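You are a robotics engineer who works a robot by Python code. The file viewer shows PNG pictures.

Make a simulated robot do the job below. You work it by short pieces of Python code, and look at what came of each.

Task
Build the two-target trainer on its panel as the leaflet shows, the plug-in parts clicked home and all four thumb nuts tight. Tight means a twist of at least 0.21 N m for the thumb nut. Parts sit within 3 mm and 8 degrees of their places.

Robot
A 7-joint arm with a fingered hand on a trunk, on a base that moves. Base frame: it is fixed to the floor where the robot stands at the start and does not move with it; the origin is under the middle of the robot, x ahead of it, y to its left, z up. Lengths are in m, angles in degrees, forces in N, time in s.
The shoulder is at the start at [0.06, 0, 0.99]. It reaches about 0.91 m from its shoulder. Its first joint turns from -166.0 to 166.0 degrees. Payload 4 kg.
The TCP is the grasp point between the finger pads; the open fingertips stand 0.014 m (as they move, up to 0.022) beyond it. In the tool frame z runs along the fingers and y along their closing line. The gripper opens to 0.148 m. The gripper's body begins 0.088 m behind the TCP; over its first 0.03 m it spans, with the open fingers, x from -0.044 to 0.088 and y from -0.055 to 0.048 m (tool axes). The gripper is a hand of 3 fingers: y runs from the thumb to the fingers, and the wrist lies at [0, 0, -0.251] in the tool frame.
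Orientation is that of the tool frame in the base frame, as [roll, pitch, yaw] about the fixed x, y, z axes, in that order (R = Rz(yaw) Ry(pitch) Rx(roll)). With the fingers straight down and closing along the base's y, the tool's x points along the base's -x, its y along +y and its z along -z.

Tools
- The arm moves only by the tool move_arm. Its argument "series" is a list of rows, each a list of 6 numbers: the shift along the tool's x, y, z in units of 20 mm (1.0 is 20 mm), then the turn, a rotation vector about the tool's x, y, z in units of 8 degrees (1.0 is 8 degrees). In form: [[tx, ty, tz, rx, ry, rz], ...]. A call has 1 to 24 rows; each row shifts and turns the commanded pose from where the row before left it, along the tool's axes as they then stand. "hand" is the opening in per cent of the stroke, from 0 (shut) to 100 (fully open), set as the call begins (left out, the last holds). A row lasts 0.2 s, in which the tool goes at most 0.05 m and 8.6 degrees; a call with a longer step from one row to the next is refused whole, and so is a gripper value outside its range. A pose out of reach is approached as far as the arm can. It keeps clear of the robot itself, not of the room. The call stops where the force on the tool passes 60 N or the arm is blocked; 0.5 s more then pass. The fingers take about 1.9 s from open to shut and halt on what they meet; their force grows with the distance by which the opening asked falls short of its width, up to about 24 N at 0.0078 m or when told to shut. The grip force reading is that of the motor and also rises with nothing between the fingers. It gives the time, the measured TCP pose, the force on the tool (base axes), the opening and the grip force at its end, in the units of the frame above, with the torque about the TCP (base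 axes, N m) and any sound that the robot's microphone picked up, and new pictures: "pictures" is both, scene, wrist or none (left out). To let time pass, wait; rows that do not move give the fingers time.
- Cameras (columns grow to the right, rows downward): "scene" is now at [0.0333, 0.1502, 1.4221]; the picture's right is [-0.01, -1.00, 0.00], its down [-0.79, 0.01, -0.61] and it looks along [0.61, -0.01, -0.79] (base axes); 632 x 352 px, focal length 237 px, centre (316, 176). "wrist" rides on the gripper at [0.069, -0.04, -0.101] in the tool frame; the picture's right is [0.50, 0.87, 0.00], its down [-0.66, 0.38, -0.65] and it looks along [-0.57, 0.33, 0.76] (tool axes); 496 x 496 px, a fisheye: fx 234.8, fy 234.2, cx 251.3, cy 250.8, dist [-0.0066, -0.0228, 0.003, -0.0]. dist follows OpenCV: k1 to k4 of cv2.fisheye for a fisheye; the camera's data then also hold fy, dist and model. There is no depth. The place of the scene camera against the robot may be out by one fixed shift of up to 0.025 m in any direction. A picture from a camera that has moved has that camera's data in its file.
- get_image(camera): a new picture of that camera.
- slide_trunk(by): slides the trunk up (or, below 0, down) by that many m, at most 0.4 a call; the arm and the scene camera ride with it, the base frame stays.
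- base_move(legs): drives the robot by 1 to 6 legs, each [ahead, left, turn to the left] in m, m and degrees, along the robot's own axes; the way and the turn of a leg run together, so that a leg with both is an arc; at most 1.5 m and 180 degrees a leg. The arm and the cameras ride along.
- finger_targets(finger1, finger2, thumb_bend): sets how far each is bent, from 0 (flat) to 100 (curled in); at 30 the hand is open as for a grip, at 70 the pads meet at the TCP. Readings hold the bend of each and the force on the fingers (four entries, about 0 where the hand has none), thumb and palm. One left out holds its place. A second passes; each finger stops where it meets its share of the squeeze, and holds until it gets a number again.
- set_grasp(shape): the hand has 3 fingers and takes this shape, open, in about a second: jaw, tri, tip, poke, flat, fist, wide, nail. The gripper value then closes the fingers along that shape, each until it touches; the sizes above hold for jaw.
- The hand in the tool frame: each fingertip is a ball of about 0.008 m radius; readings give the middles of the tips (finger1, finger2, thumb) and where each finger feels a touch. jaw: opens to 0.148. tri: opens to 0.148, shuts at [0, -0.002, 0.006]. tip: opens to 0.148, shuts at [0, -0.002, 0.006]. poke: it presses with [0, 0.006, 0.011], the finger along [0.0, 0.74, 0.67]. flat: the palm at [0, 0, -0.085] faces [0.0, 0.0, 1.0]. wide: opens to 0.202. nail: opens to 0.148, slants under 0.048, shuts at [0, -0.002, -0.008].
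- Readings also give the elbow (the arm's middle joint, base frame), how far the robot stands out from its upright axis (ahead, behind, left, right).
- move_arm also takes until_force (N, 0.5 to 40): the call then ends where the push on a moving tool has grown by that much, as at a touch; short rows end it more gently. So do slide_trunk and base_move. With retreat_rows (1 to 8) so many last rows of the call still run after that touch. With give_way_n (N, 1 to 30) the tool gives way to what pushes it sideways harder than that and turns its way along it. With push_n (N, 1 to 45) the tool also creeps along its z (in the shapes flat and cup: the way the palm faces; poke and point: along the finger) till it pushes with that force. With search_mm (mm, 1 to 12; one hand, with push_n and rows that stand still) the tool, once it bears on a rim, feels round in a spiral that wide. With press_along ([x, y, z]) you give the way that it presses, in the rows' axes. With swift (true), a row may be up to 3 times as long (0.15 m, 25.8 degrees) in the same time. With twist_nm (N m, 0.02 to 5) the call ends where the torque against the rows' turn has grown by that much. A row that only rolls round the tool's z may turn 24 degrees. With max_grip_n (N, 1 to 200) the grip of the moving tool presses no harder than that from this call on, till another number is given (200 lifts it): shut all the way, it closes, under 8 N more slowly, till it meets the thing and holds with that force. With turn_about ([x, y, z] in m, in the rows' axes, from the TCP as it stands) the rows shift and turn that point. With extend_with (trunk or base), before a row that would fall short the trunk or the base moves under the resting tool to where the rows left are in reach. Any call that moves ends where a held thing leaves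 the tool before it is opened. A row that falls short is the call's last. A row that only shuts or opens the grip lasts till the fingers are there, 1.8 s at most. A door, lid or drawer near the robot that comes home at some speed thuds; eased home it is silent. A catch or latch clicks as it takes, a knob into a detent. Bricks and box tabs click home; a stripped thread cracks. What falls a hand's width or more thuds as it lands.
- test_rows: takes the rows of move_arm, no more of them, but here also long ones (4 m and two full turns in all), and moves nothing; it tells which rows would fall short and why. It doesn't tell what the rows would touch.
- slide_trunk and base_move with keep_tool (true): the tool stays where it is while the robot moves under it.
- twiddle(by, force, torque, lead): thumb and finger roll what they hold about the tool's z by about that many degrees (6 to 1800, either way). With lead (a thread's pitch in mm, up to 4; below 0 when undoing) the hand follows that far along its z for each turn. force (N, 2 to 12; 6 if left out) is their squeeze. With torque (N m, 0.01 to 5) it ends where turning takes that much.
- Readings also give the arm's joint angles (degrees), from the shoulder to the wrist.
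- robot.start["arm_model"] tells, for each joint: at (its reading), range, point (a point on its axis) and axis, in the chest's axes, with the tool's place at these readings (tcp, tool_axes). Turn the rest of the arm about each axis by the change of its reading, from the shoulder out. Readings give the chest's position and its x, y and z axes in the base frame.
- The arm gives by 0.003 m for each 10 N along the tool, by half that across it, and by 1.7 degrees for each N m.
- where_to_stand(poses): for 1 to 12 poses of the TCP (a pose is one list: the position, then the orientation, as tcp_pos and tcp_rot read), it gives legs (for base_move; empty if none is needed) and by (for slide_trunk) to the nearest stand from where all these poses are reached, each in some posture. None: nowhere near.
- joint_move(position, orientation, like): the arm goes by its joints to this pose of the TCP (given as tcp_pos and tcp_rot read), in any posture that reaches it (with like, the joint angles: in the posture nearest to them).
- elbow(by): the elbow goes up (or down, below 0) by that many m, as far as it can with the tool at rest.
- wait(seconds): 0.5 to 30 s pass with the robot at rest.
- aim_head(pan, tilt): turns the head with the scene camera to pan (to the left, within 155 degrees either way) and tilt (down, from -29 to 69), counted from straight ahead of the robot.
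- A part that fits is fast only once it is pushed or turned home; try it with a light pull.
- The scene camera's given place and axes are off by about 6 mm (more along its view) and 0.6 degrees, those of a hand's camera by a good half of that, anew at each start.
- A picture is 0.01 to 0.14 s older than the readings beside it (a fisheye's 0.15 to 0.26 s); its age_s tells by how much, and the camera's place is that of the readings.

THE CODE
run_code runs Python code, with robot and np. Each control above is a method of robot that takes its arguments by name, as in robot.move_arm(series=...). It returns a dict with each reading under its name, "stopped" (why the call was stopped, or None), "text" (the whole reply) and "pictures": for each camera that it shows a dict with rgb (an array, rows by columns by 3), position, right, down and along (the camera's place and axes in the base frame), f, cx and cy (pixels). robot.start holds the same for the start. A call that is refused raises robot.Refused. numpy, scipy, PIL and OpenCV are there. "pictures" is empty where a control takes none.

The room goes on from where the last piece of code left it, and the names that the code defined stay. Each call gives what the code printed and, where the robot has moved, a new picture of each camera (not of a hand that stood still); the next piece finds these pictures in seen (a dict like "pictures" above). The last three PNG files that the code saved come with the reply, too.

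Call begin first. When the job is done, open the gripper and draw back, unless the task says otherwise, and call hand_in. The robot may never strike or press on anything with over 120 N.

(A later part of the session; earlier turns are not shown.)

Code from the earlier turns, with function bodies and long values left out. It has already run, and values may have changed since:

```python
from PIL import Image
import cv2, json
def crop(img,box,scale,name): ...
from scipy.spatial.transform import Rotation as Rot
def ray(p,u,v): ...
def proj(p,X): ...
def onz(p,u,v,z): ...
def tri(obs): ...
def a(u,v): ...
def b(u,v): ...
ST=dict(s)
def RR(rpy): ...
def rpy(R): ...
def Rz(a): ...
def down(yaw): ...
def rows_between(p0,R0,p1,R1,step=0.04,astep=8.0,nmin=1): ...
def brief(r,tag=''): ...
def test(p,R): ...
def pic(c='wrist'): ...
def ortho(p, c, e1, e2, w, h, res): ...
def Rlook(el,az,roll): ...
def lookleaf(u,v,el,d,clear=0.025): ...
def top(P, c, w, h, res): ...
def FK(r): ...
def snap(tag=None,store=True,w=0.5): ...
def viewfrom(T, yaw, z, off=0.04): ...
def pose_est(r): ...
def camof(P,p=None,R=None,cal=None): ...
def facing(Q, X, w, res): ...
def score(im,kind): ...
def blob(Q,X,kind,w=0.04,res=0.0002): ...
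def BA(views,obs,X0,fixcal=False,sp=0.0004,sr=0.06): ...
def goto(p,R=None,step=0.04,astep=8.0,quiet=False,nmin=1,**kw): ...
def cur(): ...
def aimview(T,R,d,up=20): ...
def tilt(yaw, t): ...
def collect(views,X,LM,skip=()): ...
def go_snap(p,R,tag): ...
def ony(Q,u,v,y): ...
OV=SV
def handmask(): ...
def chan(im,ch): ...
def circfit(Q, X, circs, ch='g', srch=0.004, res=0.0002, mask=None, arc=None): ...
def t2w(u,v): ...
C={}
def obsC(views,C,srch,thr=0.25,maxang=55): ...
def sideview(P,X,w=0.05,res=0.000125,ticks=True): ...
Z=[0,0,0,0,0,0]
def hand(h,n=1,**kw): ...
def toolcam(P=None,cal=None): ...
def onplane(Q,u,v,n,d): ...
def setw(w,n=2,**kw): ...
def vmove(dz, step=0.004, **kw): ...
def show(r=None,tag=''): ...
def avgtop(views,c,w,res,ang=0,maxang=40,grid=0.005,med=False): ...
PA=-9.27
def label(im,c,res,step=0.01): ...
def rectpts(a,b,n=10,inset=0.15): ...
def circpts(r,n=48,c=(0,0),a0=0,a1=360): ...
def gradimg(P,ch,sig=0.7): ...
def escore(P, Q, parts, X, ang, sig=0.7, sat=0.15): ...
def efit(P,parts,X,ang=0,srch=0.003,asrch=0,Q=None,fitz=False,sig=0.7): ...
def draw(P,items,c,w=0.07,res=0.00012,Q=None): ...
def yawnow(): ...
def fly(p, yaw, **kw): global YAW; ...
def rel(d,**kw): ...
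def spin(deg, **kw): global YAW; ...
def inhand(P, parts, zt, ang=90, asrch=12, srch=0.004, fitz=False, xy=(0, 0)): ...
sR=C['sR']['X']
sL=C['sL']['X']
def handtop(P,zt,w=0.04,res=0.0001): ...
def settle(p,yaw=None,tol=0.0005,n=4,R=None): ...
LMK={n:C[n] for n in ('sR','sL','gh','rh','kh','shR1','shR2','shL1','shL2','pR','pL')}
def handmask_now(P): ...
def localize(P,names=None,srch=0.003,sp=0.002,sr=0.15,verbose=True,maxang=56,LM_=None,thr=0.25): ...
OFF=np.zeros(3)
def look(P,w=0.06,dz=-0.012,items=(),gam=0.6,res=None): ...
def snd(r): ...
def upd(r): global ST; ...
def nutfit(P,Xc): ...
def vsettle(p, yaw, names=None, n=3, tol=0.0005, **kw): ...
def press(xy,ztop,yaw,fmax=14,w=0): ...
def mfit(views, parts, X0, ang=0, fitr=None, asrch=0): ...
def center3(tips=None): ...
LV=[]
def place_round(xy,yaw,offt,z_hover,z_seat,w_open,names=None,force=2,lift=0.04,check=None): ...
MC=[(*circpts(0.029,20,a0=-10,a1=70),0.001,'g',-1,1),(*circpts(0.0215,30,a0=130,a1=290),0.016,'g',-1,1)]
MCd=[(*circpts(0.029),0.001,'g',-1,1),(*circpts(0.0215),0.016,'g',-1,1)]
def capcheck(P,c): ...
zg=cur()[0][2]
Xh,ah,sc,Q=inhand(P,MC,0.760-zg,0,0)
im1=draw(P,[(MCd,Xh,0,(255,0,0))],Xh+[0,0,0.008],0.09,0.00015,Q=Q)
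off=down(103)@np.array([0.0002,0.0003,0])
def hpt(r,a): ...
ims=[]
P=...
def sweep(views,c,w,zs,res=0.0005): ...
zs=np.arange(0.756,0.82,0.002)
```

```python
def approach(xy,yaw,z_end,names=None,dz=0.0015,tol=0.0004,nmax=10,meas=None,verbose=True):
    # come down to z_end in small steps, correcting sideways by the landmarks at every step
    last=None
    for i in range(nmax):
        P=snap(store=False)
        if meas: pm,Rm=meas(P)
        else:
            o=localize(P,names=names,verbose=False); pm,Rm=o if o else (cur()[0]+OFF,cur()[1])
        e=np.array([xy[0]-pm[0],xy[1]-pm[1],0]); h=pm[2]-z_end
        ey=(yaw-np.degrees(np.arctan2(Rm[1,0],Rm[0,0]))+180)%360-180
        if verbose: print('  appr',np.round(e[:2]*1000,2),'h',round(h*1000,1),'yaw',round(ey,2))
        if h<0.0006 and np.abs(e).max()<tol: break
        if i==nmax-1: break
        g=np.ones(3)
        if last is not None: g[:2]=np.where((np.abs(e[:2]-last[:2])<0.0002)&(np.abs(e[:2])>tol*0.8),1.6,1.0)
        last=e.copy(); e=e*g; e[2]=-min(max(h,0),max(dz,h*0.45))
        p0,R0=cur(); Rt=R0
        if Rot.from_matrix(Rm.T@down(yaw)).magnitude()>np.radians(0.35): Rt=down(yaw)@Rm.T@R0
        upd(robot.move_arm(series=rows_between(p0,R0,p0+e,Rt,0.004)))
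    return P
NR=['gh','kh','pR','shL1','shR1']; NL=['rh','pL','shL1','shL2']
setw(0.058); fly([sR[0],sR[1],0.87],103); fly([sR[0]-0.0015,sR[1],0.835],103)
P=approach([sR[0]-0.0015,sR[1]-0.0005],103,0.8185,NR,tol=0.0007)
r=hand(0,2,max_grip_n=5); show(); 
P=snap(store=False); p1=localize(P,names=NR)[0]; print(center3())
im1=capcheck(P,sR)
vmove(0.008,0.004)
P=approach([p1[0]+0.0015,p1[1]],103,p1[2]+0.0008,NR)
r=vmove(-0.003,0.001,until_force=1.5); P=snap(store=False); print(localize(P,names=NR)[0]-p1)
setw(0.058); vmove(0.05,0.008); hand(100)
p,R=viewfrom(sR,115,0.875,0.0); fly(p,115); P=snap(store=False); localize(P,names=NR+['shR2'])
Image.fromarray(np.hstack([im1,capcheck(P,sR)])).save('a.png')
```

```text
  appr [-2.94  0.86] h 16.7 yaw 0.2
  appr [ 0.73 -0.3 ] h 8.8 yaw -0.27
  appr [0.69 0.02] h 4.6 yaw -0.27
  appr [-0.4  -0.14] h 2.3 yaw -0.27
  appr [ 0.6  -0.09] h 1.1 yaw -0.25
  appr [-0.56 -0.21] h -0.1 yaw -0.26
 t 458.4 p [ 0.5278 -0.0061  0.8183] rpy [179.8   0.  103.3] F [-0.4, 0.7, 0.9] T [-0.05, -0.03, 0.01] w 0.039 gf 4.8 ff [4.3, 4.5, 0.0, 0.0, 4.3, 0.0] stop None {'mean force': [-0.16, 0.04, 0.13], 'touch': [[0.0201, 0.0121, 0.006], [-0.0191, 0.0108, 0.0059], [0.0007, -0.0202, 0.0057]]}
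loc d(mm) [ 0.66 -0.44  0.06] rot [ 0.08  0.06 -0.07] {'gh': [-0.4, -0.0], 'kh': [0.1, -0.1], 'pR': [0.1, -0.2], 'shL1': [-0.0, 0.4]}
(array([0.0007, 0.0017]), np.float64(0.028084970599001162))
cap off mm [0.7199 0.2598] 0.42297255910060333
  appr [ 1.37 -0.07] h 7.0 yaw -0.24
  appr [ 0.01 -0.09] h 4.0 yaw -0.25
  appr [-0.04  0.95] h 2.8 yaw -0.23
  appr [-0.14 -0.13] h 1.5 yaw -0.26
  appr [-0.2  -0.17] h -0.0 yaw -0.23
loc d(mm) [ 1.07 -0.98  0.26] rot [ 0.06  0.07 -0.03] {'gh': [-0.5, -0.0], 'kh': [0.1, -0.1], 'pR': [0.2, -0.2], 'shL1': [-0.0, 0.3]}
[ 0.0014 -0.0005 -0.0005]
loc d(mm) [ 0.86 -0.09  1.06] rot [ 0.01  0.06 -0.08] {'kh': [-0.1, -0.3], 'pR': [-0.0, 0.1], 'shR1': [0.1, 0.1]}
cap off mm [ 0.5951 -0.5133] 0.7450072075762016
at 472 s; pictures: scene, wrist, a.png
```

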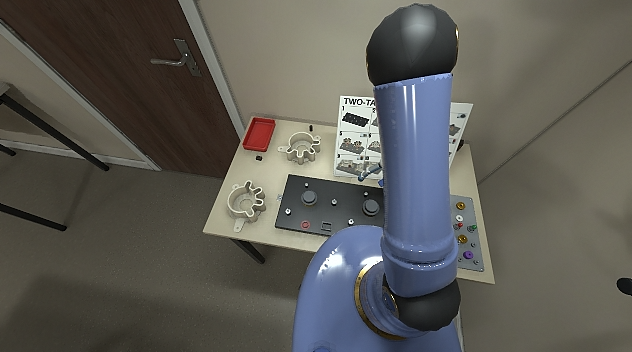

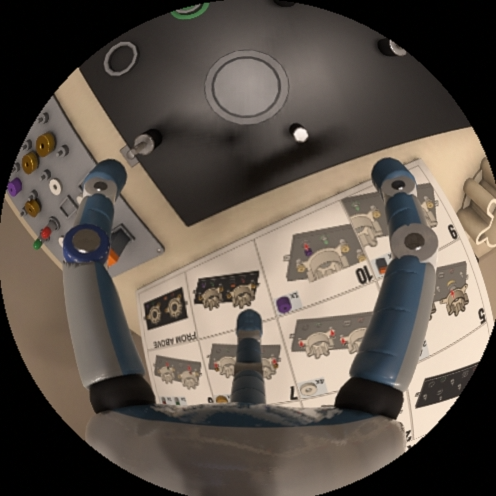

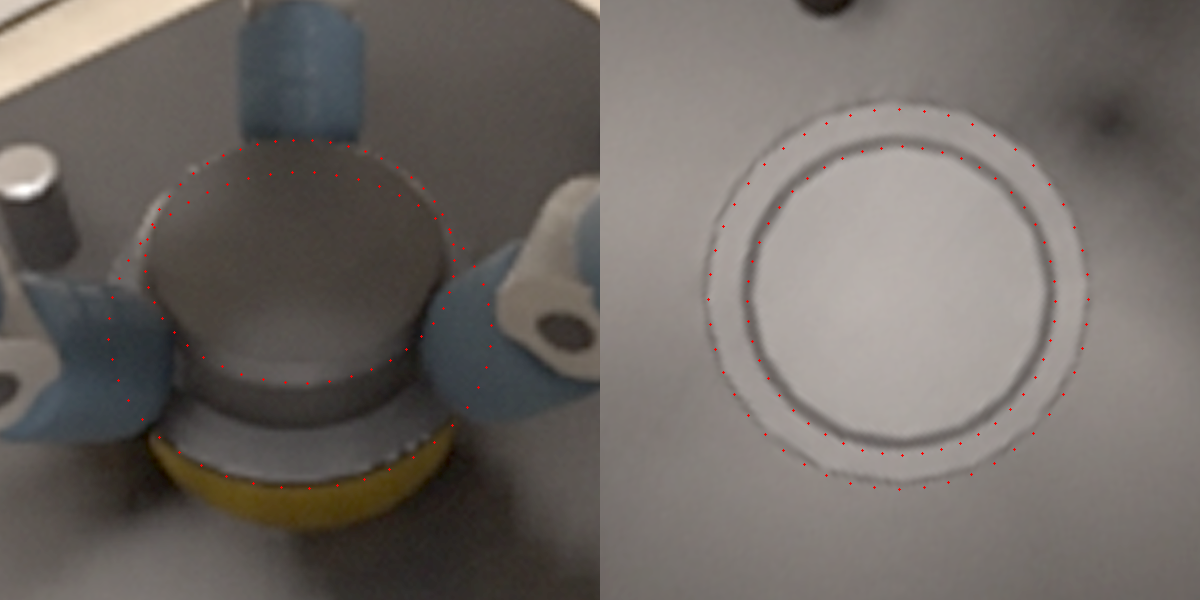

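```python
off=down(103)@np.array([0.0002,0.0014,0])
setw(0.058); fly([sR[0]-off[0],sR[1]-off[1],0.835],103)
P=approach([sR[0]-off[0],sR[1]-off[1]],103,0.8185,NR,verbose=False)
r=hand(0,2,max_grip_n=5); vmove(0.002); vmove(-0.004,0.001,until_force=1.5)
P=snap(store=False); p1=localize(P,names=NR)[0]; print(p1+off-sR,center3())
setw(0.058); vmove(0.05,0.008); hand(100)
p,R=viewfrom(sR,115,0.875,0.0); fly(p,115); P=snap(store=False); localize(P,names=NR+['shR2'])
Image.fromarray(capcheck(P,sR)).save('a.png')
c=[0.805,0.243,0.8135]
im1=label(avgtop(LV[5:],c,0.18,0.00025,grid=0,maxang=50),[0,0,0],0.00025,0.02)
c=[0.805,0.243,0.7625]
im2=label(top(camof(LV[6]),c,0.22,0.18,0.00025).copy(),[0,0,0],0.00025,0.02)
Image.fromarray(np.hstack([im1,im2])).save('b.png')
```

```text
loc d(mm) [ 0.35  0.15 -0.52] rot [ 0.07  0.07 -0.05] {'gh': [-0.4, -0.0], 'kh': [0.1, -0.1], 'pR': [0.2, -0.3], 'shL1': [-0.0, 0.4]}
[0.0009 0.0004 0.0308] (array([-0.001 ,  0.0017]), np.float64(0.027582759038734993))
loc d(mm) [0.62 0.26 0.51] rot [ 0.    0.   -0.01] {'pR': [0.0, 0.0], 'shR1': [-0.0, -0.0]}
cap off mm [1.2383 0.4457] 0.7456095246668478
at 495 s; pictures: scene, wrist, a.png, b.png
```

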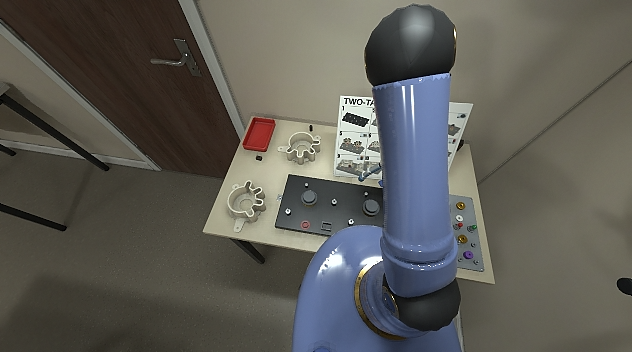

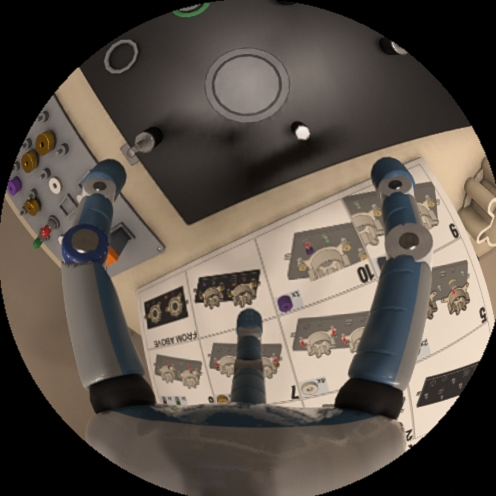

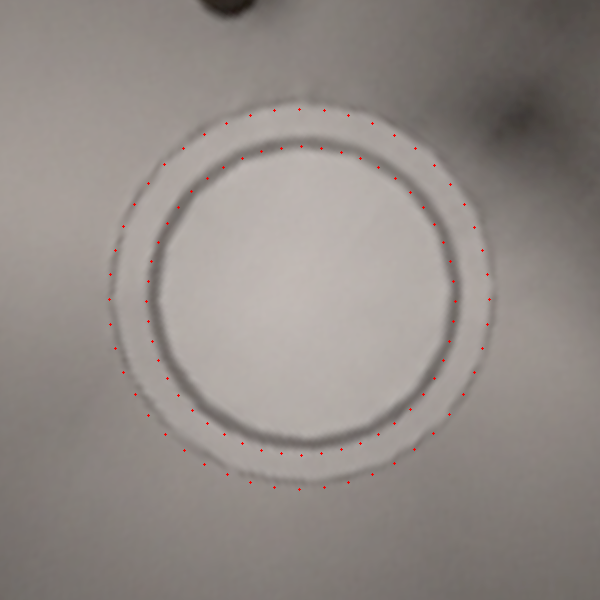

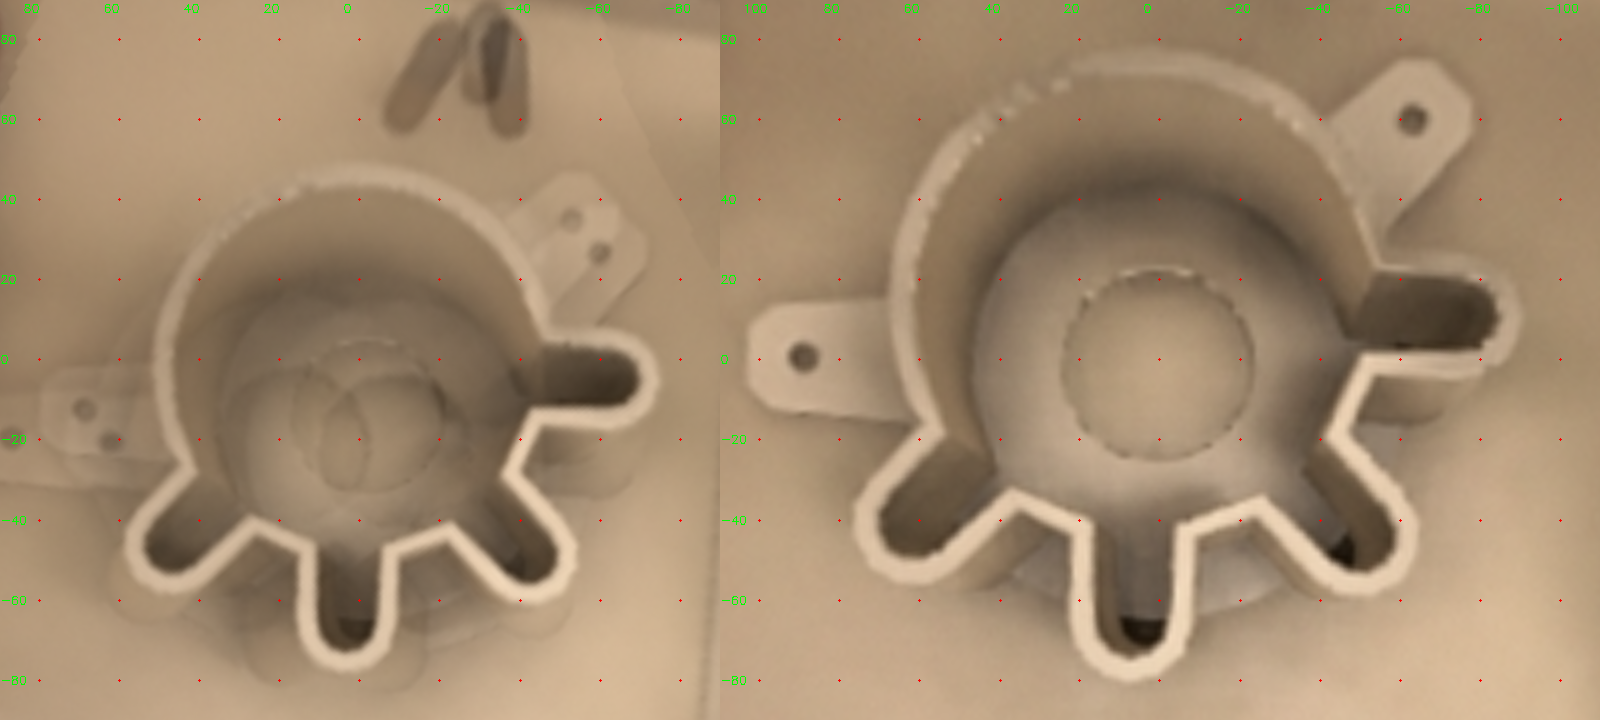

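```python
off=down(103)@np.array([0.0,0.0016,0])
setw(0.058); fly([sR[0]-off[0],sR[1]-off[1],0.835],103)
P=approach([sR[0]-off[0]-0.0004,sR[1]-off[1]+0.0002],103,0.8185,NR,verbose=False)
r=hand(0,3,max_grip_n=6)
P=snap(store=False); p1=localize(P,names=NR)[0]; print(p1+off-sR,center3())
setw(0.058); vmove(0.05,0.008); hand(100)
p,R=viewfrom(sR,115,0.875,0.0); fly(p,115); P=snap(store=False); localize(P,names=NR+['shR2'])
im1=capcheck(P,sR)
def ringpts(r,a,rr,n=16): return circpts(rr,n,c=hpt(r,a))
def lobepts():
    Ps=[];Ns=[]
    for a_ in (45,90,135,180):
        p_,n_=circpts(0.012,9,c=hpt(0.063,a_),a0=a_-90,a1=a_+90); Ps.append(p_); Ns.append(n_)
    return np.vstack(Ps),np.vstack(Ns)
HT=0.0535; PT=0.003
MH=[(*ringpts(0.088,0,0.0037),PT,'g',-1,1),(*ringpts(0.088,225,0.0037),PT,'g',-1,1)]
MHd=MH+[(*circpts(0.024),PT,'g',0,1),(*circpts(0.05,30,a0=195,a1=390),HT,'g',1,1),(*lobepts(),HT,'g',1,1)]
H2,a2,sc=mfit(LV[5:],MH+MHd[3:],[0.8035,0.2433,0.760],88.7,asrch=1); print(H2,a2,sc)
fly([0.62,0.22,0.92],80); fly([0.74,0.26,0.90],20); fly([H2[0],H2[1],0.87],a2-97.5); settle([H2[0],H2[1],0.845],a2-97.5)
P=snap(store=False); show()
Xh,ah,sc=efit(P,MH,[H2[0],H2[1],0.760],a2,srch=0.003,asrch=0.1); print(Xh,ah,sc)
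Image.fromarray(im1).save('a.png')
Image.fromarray(draw(P,[(MHd,Xh,ah,(255,0,0))],Xh+[0,0,0.025],0.26,0.0003)).save('b.png')
```

```text
loc d(mm) [ 0.9  -0.37 -0.35] rot [ 0.1   0.05 -0.08] {'gh': [-0.4, -0.0], 'kh': [0.1, -0.1], 'pR': [0.1, -0.2], 'shL1': [-0.0, 0.4]}
[-0.0009  0.      0.0313] (array([0.0004, 0.0015]), np.float64(0.02764602632749821))
loc d(mm) [0.62 0.04 0.58] rot [ 0.01  0.05 -0.05] {'kh': [-0.1, -0.2], 'pR': [-0.0, 0.1], 'shR1': [0.1, 0.0]}
cap off mm [-0.0314  1.6115] 0.7474010451468679
[0.8025 0.244  0.7612] 88.65537915848853 0.672629627075302
 t 525.7 p [0.8028 0.243  0.8441] rpy [-179.9   -0.3   -8.6] F [0.7, 0.3, 0.6] T [-0.02, -0.01, -0.01] w 0.1474 gf 0.1 ff [0.0, 0.0, 0.1, 0.0, 0.1, 0.0] stop None {'mean force': [-0.11, 0.17, -0.26]}
[0.8023 0.2427 0.76  ] 88.8025755529261 1.4272275245668755
at 526 s; pictures: scene, wrist, a.png, b.png
```

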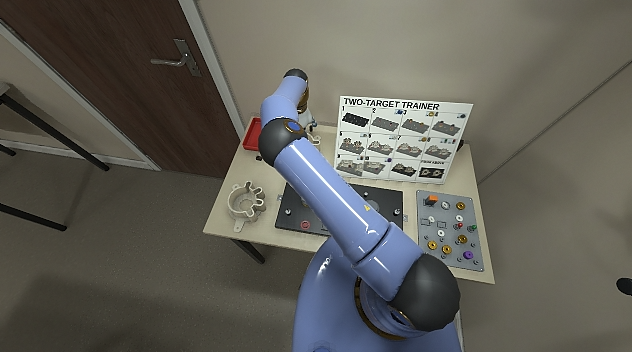

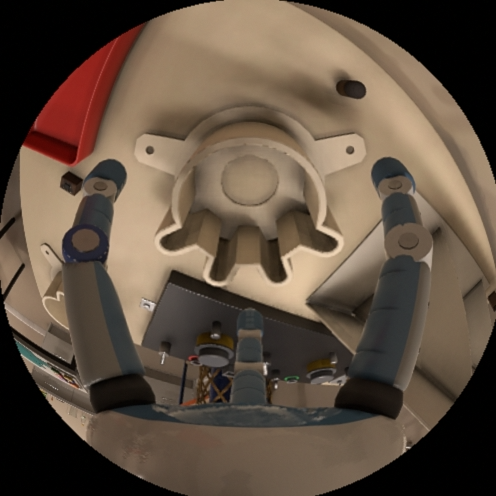

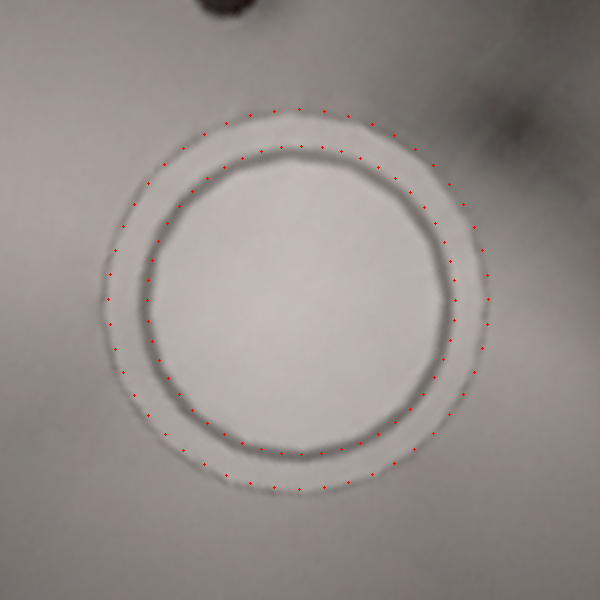

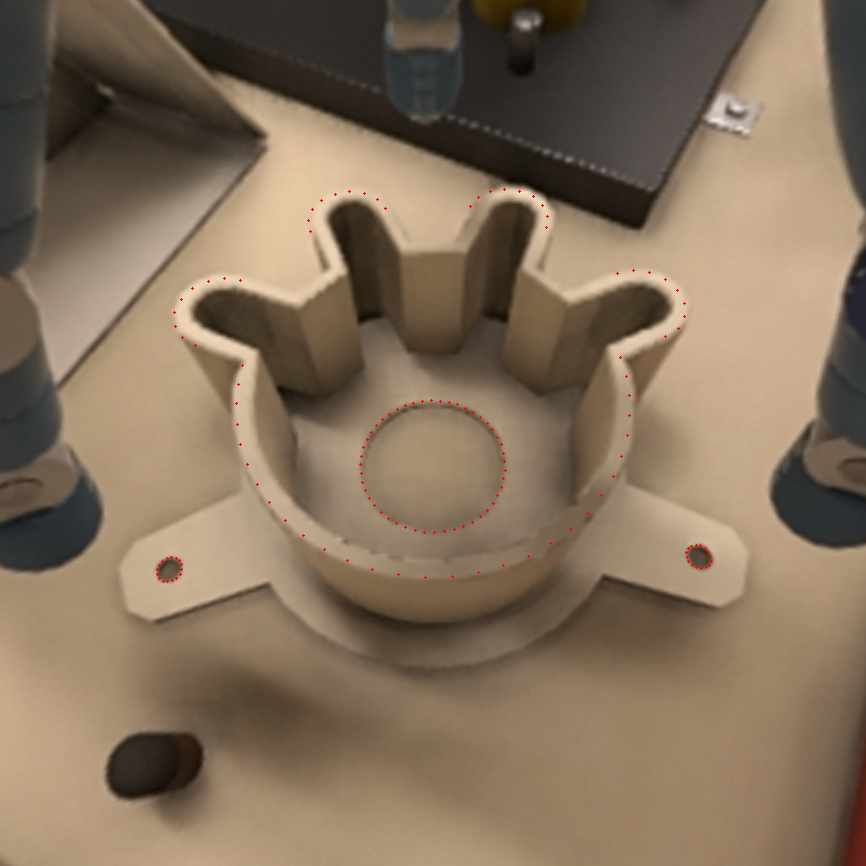

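```python
setw(0.122)
rel([Xh[0]-cur()[0][0],Xh[1]-cur()[0][1],-0.005])
r=vmove(0.801-cur()[0][2],0.003,until_force=2.5); show()
if not r['stopped']:
    r=hand(0,3,max_grip_n=14); show(); print(r['fingertips']); zg=cur()[0][2]
    vmove(0.02,0.004); P=snap(store=False); show(); print(ST['fingertips'])
    Xh,ah,sc,Q=inhand(P,MH,0.760-zg,97.5,0.1); print(Xh,ah,sc)
    Image.fromarray(draw(P,[(MHd,Xh,ah,(255,0,0))],Xh+[0,0,0.025],0.28,0.0003,Q=Q)).save('a.png')
```

```text
t 530.9 p [0.8024 0.2427 0.8006] rpy [-179.9   -0.3   -8.6] F [0.6, -0.4, -0.6] T [-0.07, 0.02, 0.01] w 0.1199 gf 0.0 ff [0.1, 0.0, 0.0, 0.1, 0.1, 0.0] stop None {}
 t 532.9 p [0.8021 0.2428 0.8006] rpy [-179.9   -0.2   -8.6] F [0.1, 0.2, -0.4] T [-0.05, 0.06, 0.01] w 0.0943 gf 14.6 ff [12.8, 12.7, 0.0, 0.0, 12.1, 0.1] stop None {'mean force': [0.19, -0.1, 0.01], 'touch': [[0.0437, 0.0252, 0.0057], [-0.0409, 0.0238, 0.0056], [-0.0001, -0.0519, 0.0065]]}
[[0.0496, 0.0285, 0.0058], [-0.0461, 0.0257, 0.0062], [0.0001, -0.0582, 0.0055]]
 t 534.7 p [0.8013 0.2431 0.8205] rpy [-179.9   -0.3   -8.6] F [-0.4, 0.1, -2.1] T [-0.01, 0.0, -0.02] w 0.0943 gf 13.6 ff [12.8, 13.0, 0.0, 0.0, 12.0, 0.0] stop None {'mean force': [-0.18, -0.12, -2.06], 'touch': [[0.0439, 0.025, 0.0064], [-0.0423, 0.024, 0.0059], [-0.0005, -0.0518, 0.0064]]}
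[[0.0496, 0.0285, 0.0058], [-0.0461, 0.0257, 0.0062], [0.0001, -0.0582, 0.0055]]
[-0.0001  0.0011 -0.0406] 97.83075771769066 0.9750977831752301
at 535 s; pictures: scene, wrist, a.png
```

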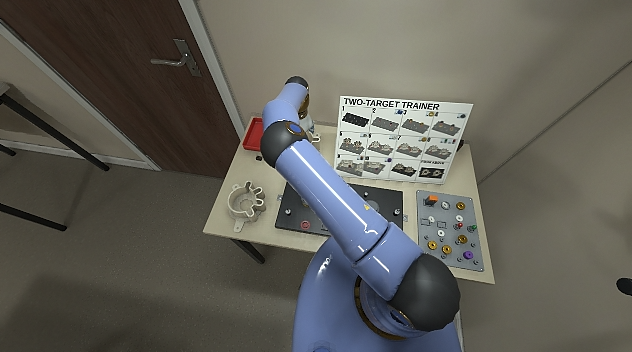

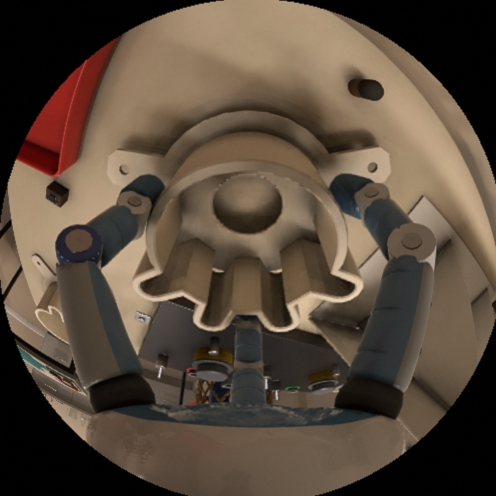

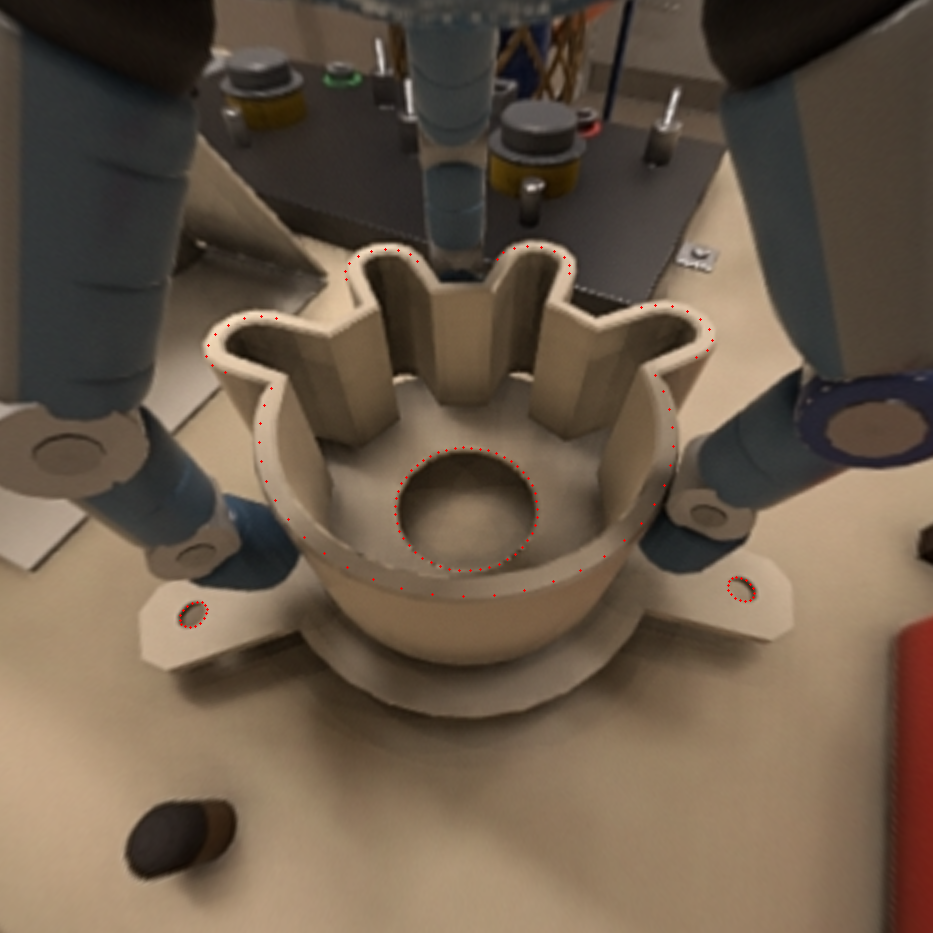

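```python
HH=(Xh.copy(),ah)
AH=PA-90   # ear A on the panel
print('stud angles',[np.degrees(np.arctan2(*(C[n]['X']-c_)[[1,0]])) for n,c_ in (('shR1',sR),('shR2',sR),('shL1',sL),('shL2',sL))],[np.linalg.norm((C[n]['X']-c_)[:2]) for n,c_ in (('shR1',sR),('shR2',sR),('shL1',sL),('shL2',sL))])
vmove(0.09,0.015)
fly([0.66,0.29,0.915],-8.6,step=0.02); fly([0.62,0.26,0.915],163,step=0.02)
def house_target(c_,n1,n2,Xh,ah):
    # tool pose that puts the ear holes on the two studs
    s1,s2=C[n1]['X'][:2],C[n2]['X'][:2]
    h1=Xh[:2]+hpt(0.088,ah); h2=Xh[:2]+hpt(0.088,ah+225)
    yaw=np.degrees(np.arctan2(*(s2-s1)[::-1])-np.arctan2(*(h2-h1)[::-1]))%360
    xy=(s1+s2)/2-Rz(yaw)[:2,:2]@(h1+h2)/2
    return xy,yaw
xy,yw=house_target(sL,'shL1','shL2',*HH); print(xy,yw)
fly([*xy,0.90],yw,step=0.02); fly([*xy,0.878],yw,step=0.01)
P=snap(store=False); show()
Xh,ah,sc,Q=inhand(P,MH,HH[0][2],97.5,0.1); print(Xh,ah,sc)
localize(P,names=['rh','shR2','gh','shL1','shL2'])
def studs(names): return [([(*circpts(0.003,12),0.0198,'g',1,1),(*circpts(0.009,20),0,'g',1,1)],C[n]['X'],0,(0,255,0)) for n in names]
def houseview(P,Xh,ah,names,w=0.045):
    p,R=P.get('pose') or pose_est(P['r']); yw=np.degrees(np.arctan2(R[1,0],R[0,0]))
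    Xw=p+R@down(0).T@Xh
    return np.hstack([draw(P,[(MHd,Xw,ah+yw,(255,0,0))]+studs(names),C[n]['X']+[0,0,0.02],w,w/500) for n in names])
Image.fromarray(houseview(P,Xh,ah,['shL2','shL1'],0.06)).save('a.png')
```

```text
stud angles [np.float64(-99.3018149754604), np.float64(125.76236471169788), np.float64(-99.17704780930917), np.float64(125.67113554718784)] [np.float64(0.08801681913446453), np.float64(0.08829786741682454), np.float64(0.08793759984529964), np.float64(0.08827625146675303)]
[0.5643 0.2072] 162.96172532270677
 t 545.9 p [0.5646 0.207  0.879 ] rpy [-179.6   -0.   162.9] F [-1.1, -0.3, -1.2] T [-0.02, 0.04, -0.03] w 0.094 gf 14.3 ff [12.9, 13.4, 0.1, 0.0, 12.3, 0.1] stop None {'mean force': [-0.19, 0.14, -1.73], 'touch': [[0.044, 0.0253, 0.0056], [-0.0411, 0.0241, 0.0061], [-0.0008, -0.0532, 0.0064]]}
[ 0.0003  0.0011 -0.0406] 98.06998618548143 1.5068209826068948
loc d(mm) [-0.33 -0.16 -0.09] rot [ 0.01  0.01 -0.18] {'shR2': [-0.0, -0.1], 'shL1': [0.0, -0.0], 'shL2': [-0.1, 0.1]}
at 546 s; pictures: scene, wrist, a.png
```

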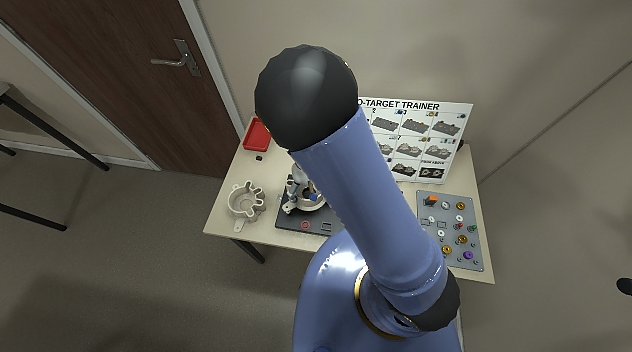

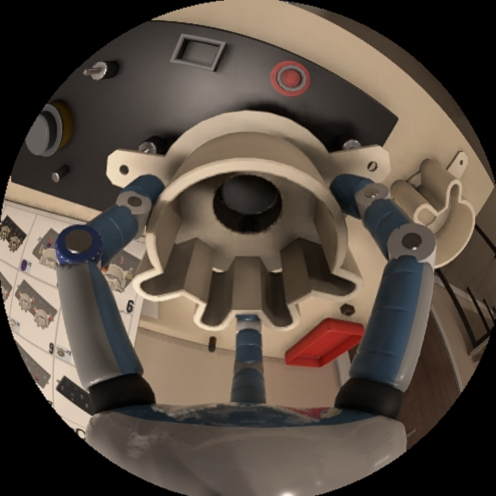

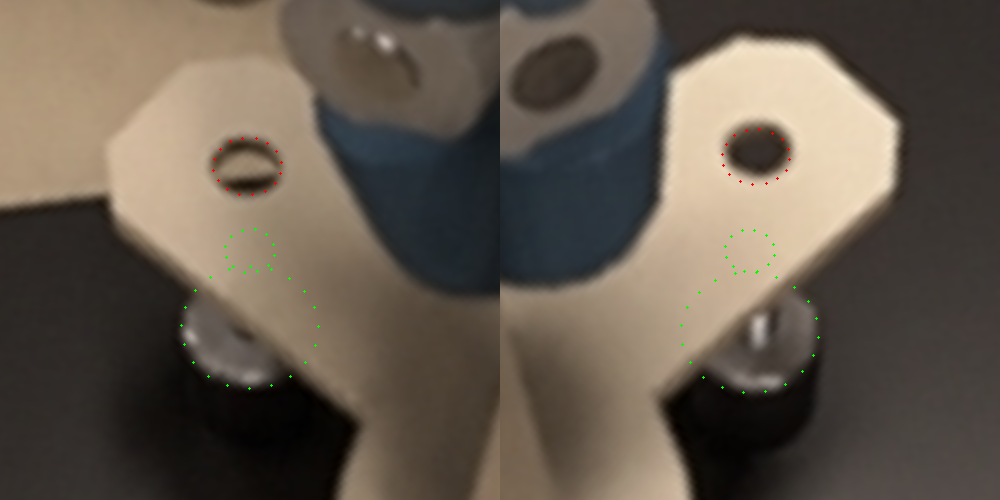

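```python
LMK['rp']=dict(X=np.array([*C['rh']['X'][:2],0.7822]),c=[(0.0148,1)],ch='red')
LMK['gp']=dict(X=np.array([*C['gh']['X'][:2],0.7822]),c=[(0.0148,1)],ch='green')
for nm in (['rp','shR2'],['rp','shR2','shL1','shL2'],['shR2','shL1','shL2']):
    P.pop('pose',None); localize(P,names=nm)
Q=camof(P,np.zeros(3),down(0))
for z in (HH[0][2],HH[0][2]+0.001):
    hs=[efit(P,[(*circpts(0.0037,16),0,'g',-1,1)],[*(Xh[:2]+hpt(0.088,ah+k)),z+PT],0,0.001,Q=Q)[0] for k in (0,225)]
    print(hs,np.linalg.norm(hs[0]-hs[1]),np.linalg.norm(C['shL1']['X']-C['shL2']['X']))
def holes_target(P,n1,n2,Xh,ah):
    Q=camof(P,np.zeros(3),down(0))
    h1,h2=[efit(P,[(*circpts(0.0037,16),0,'g',-1,1)],[*(Xh[:2]+hpt(0.088,ah+k)),Xh[2]+PT],0,0.001,Q=Q)[0][:2] for k in (0,225)]
    s1,s2=C[n1]['X'][:2],C[n2]['X'][:2]
    yaw=np.degrees(np.arctan2(*(s2-s1)[::-1])-np.arctan2(*(h2-h1)[::-1]))%360
    return (s1+s2)/2-Rz(yaw)[:2,:2]@(h1+h2)/2,yaw
xy,yw=holes_target(P,'shL1','shL2',Xh,ah); print(xy,yw)
P=approach(xy,yw,0.8655,['rp','shR2','shL1','shL2']); show()
Image.fromarray(houseview(P,Xh,ah,['shL2','shL1'],0.04)).save('a.png')
```

```text
loc d(mm) [-0.76 -0.01 -0.13] rot [ 0.   -0.   -0.03] {'rp': [-0.0, 0.0], 'shR2': [0.0, -0.0]}
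loc d(mm) [-0.43 -0.18 -0.07] rot [ 0.02  0.02 -0.14] {'rp': [0.0, -0.3], 'shR2': [0.0, -0.1], 'shL1': [0.1, 0.0], 'shL2': [-0.1, 0.3]}
loc d(mm) [-0.33 -0.16 -0.09] rot [ 0.01  0.01 -0.18] {'shR2': [-0.0, -0.1], 'shL1': [0.0, -0.0], 'shL2': [-0.1, 0.1]}
[array([-0.0125,  0.0888, -0.0376]), array([ 0.0708, -0.052 , -0.0376])] 0.1635692614157184 0.16288985499668343
[array([-0.0119,  0.0884, -0.0366]), array([ 0.0708, -0.0513, -0.0366])] 0.16233462279328711 0.16288985499668343
[0.5646 0.2073] 162.6819437718156
  appr [0.42 0.44] h 13.4 yaw -0.07
  appr [ 0.55 -0.34] h 7.7 yaw -0.08
  appr [-1.08 -0.53] h 4.0 yaw -0.06
  appr [-0.28  0.82] h 2.3 yaw -0.13
  appr [-0.39 -0.29] h 0.6 yaw -0.1
  appr [0.56 0.43] h -1.5 yaw -0.06
  appr [0.45 0.12] h -1.0 yaw -0.08
  appr [-0.71 -0.1 ] h -0.5 yaw -0.1
  appr [ 0.18 -0.32] h -0.1 yaw -0.13
 t 554.6 p [0.5647 0.2077 0.8651] rpy [-180.    -0.2  162.9] F [0.5, 0.5, -2.0] T [0.02, 0.01, 0.0] w 0.0939 gf 14.1 ff [12.8, 13.3, 0.0, 0.1, 13.2, 0.1] stop None {'mean force': [0.26, -0.16, -2.01], 'touch': [[0.0436, 0.0255, 0.0057], [-0.0416, 0.0231, 0.0054], [0.0004, -0.0533, 0.0063]]}
at 555 s; pictures: scene, wrist, a.png
```

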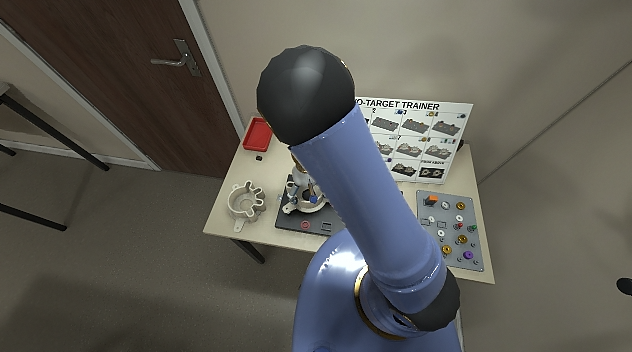

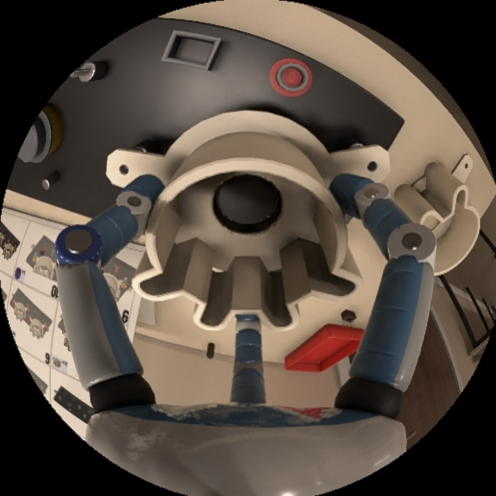

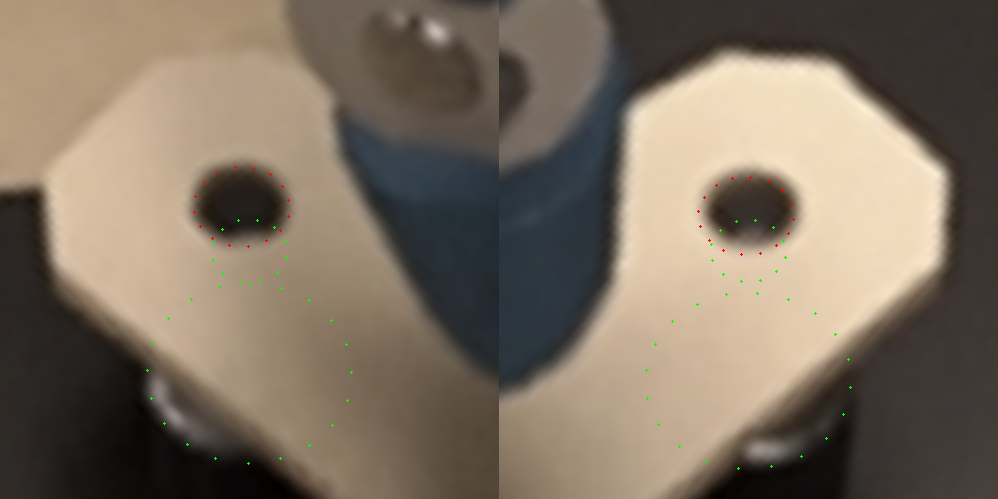

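```python
r=vmove(-0.027,0.001,until_force=3); show()
P=snap(store=False); show(); localize(P,names=['rp','shR2'])
Image.fromarray(houseview(P,Xh,ah,['shL2','shL1'],0.06)).save('a.png')
```

```text
t 559.8 p [0.5653 0.2082 0.8446] rpy [-179.9   -0.2  162.9] F [0.1, 0.3, -0.9] T [-0.08, 0.02, 0.01] w 0.0939 gf 13.8 ff [13.3, 13.7, 0.1, 0.0, 13.3, 0.0] stop stopped in row 24: the force on the tool changed by as much as was asked; the commanded pose now lies on the row's line, as far along as the tool got {'touch': [[0.0456, 0.0236, 0.006], [-0.0411, 0.0234, 0.0058], [0.0002, -0.0526, 0.0059]], 'stopped in row 24': "the force on the tool changed by as much as was asked; the commanded pose now lies on the row's line, as far along as the tool got"}
 t 560.4 p [0.5653 0.2082 0.8446] rpy [-179.9   -0.2  162.9] F [-0.5, -0.5, -0.6] T [-0.08, 0.03, -0.01] w 0.0939 gf 14.0 ff [13.3, 13.6, 0.1, 0.1, 13.3, 0.0] stop None {'mean force': [0.47, 0.14, -0.82], 'touch': [[0.044, 0.0237, 0.0066], [-0.0405, 0.0232, 0.0058], [0.0006, -0.0527, 0.006]]}
loc d(mm) [-0.81 -0.06  0.01] rot [-0.    0.01  0.  ] {'rp': [0.0, -0.0]}
at 560 s; pictures: scene, wrist, a.png
```

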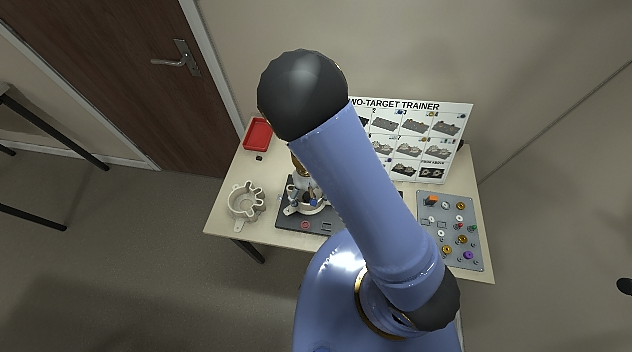

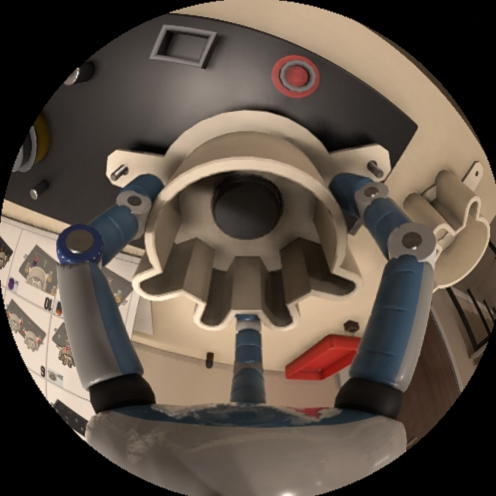

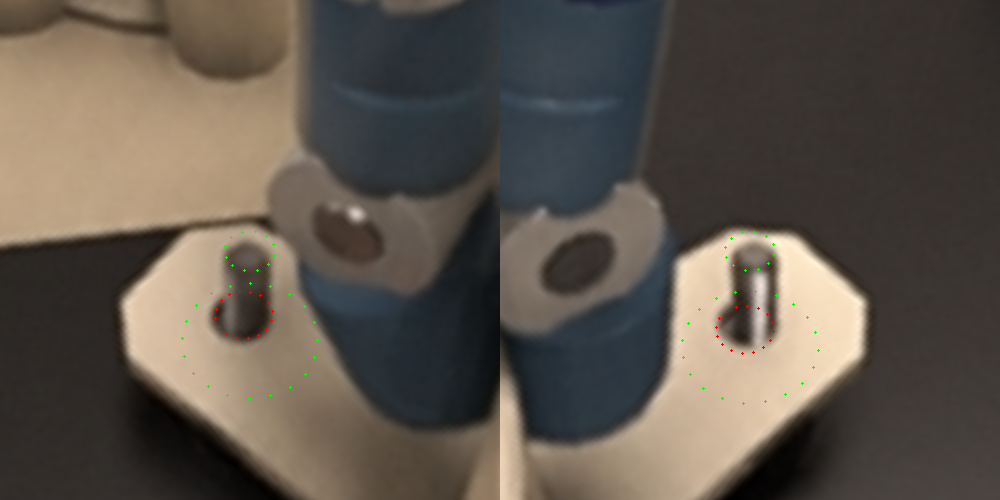

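```python
for i in range(4):
    r=upd(robot.move_arm(series=[[0,0,0.04,0,0,0],Z,Z])); print(np.round(cur()[0],4),r.get('mean force'),r['torque'])
    if r['mean force'][2]>3: break
setw(0.122); vmove(0.06,0.008); hand(100)
p,R=viewfrom(sL,163,0.91,0.0); fly(p,163); P=snap(store=False); localize(P,names=['rp','shR2','pR','gp'])
Xs,as_,sc=efit(P,MHd[2:],[sL[0],sL[1],0.8025],AH,srch=0.002,asrch=0.1); print(Xs-sL,as_-AH,sc)
Image.fromarray(draw(P,[(MHd,[sL[0],sL[1],0.8025],AH,(255,0,0))],[sL[0],sL[1],0.82],0.24,0.0003)).save('a.png')
```

```text
[0.5651 0.2079 0.8442] [-0.02, 0.09, 0.12] [-0.07, 0.06, -0.04]
[0.5649 0.2079 0.8442] [0.09, -0.33, 3.61] [-0.09, 0.05, 0.0]
no landmarks
[-0.0007  0.0003  0.0154] -0.22835567284383274 0.8047452282278067
at 568 s; pictures: scene, wrist, a.png
```

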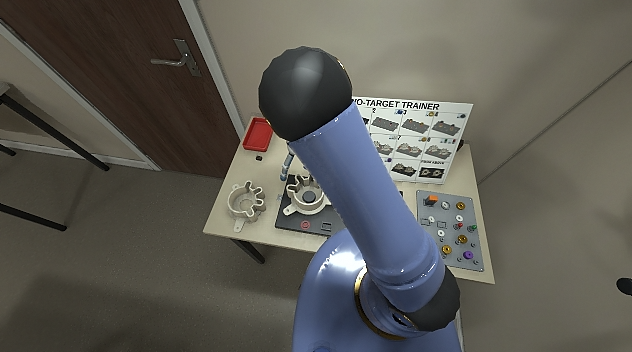

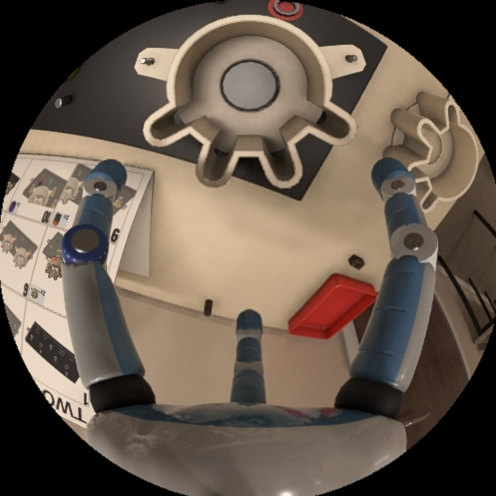

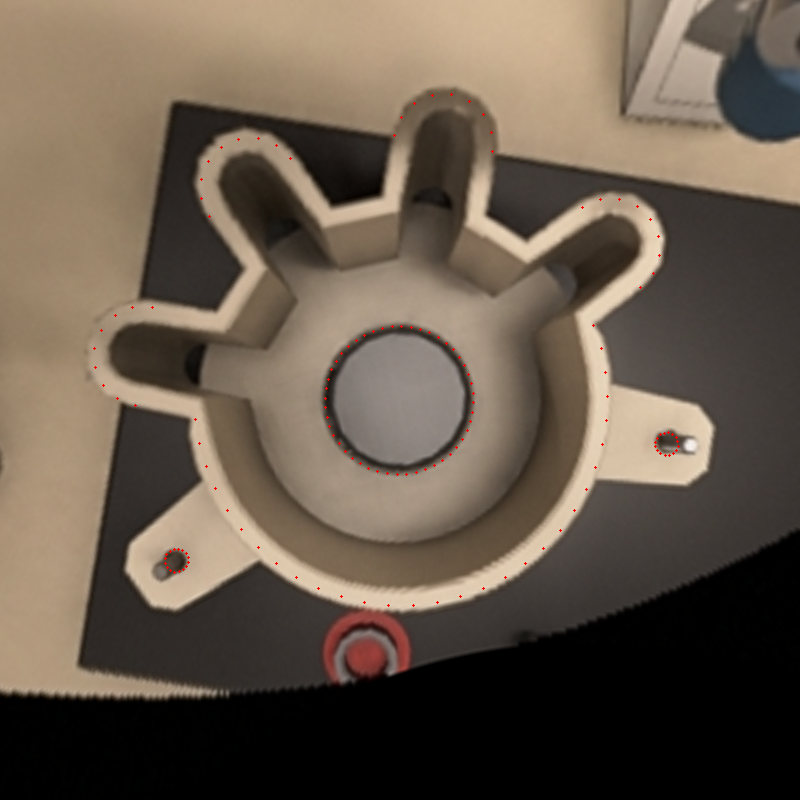

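```python
fly([0.62,0.30,0.96],120)
r=upd(robot.base_move(legs=[[-0.105,0.0,0]])); print(r['robot x, y, heading'],r['stopped'],r['chest position'])
H1,a1,sc=mfit([LV[2],LV[3],LV[4]],MHd[:2]+MHd[3:],[0.553,0.434,0.760],170,asrch=1); print(H1,a1,sc)
fly([H1[0],H1[1],0.89],a1-97.5); settle([H1[0],H1[1],0.85],a1-97.5)
P=snap(store=False); show()
Xh,ah,sc=efit(P,MH,[H1[0],H1[1],0.760],a1,srch=0.004,asrch=0.1); print(Xh,ah,sc)
Image.fromarray(draw(P,[(MHd,Xh,ah,(255,0,0))],Xh+[0,0,0.025],0.26,0.0004)).save('b.png')
```

```text
[0.0853, 0.0192, -0.2] None [0.0827, 0.0146, 1.145]
[0.5526 0.436  0.7619] 169.96646946579796 0.574438029876775
 t 576.9 p [0.5529 0.4349 0.85  ] rpy [-179.8    0.    72.4] F [-0.5, -0.2, -0.1] T [0.0, 0.01, -0.02] w 0.1473 gf 0.0 ff [0.0, 0.0, 0.0, 0.0, 0.1, 0.1] stop None {'mean force': [-0.27, -0.13, 0.1]}
[0.5519 0.4366 0.76  ] 169.96899663036265 1.270677743203595
at 577 s; pictures: scene, wrist, b.png
```

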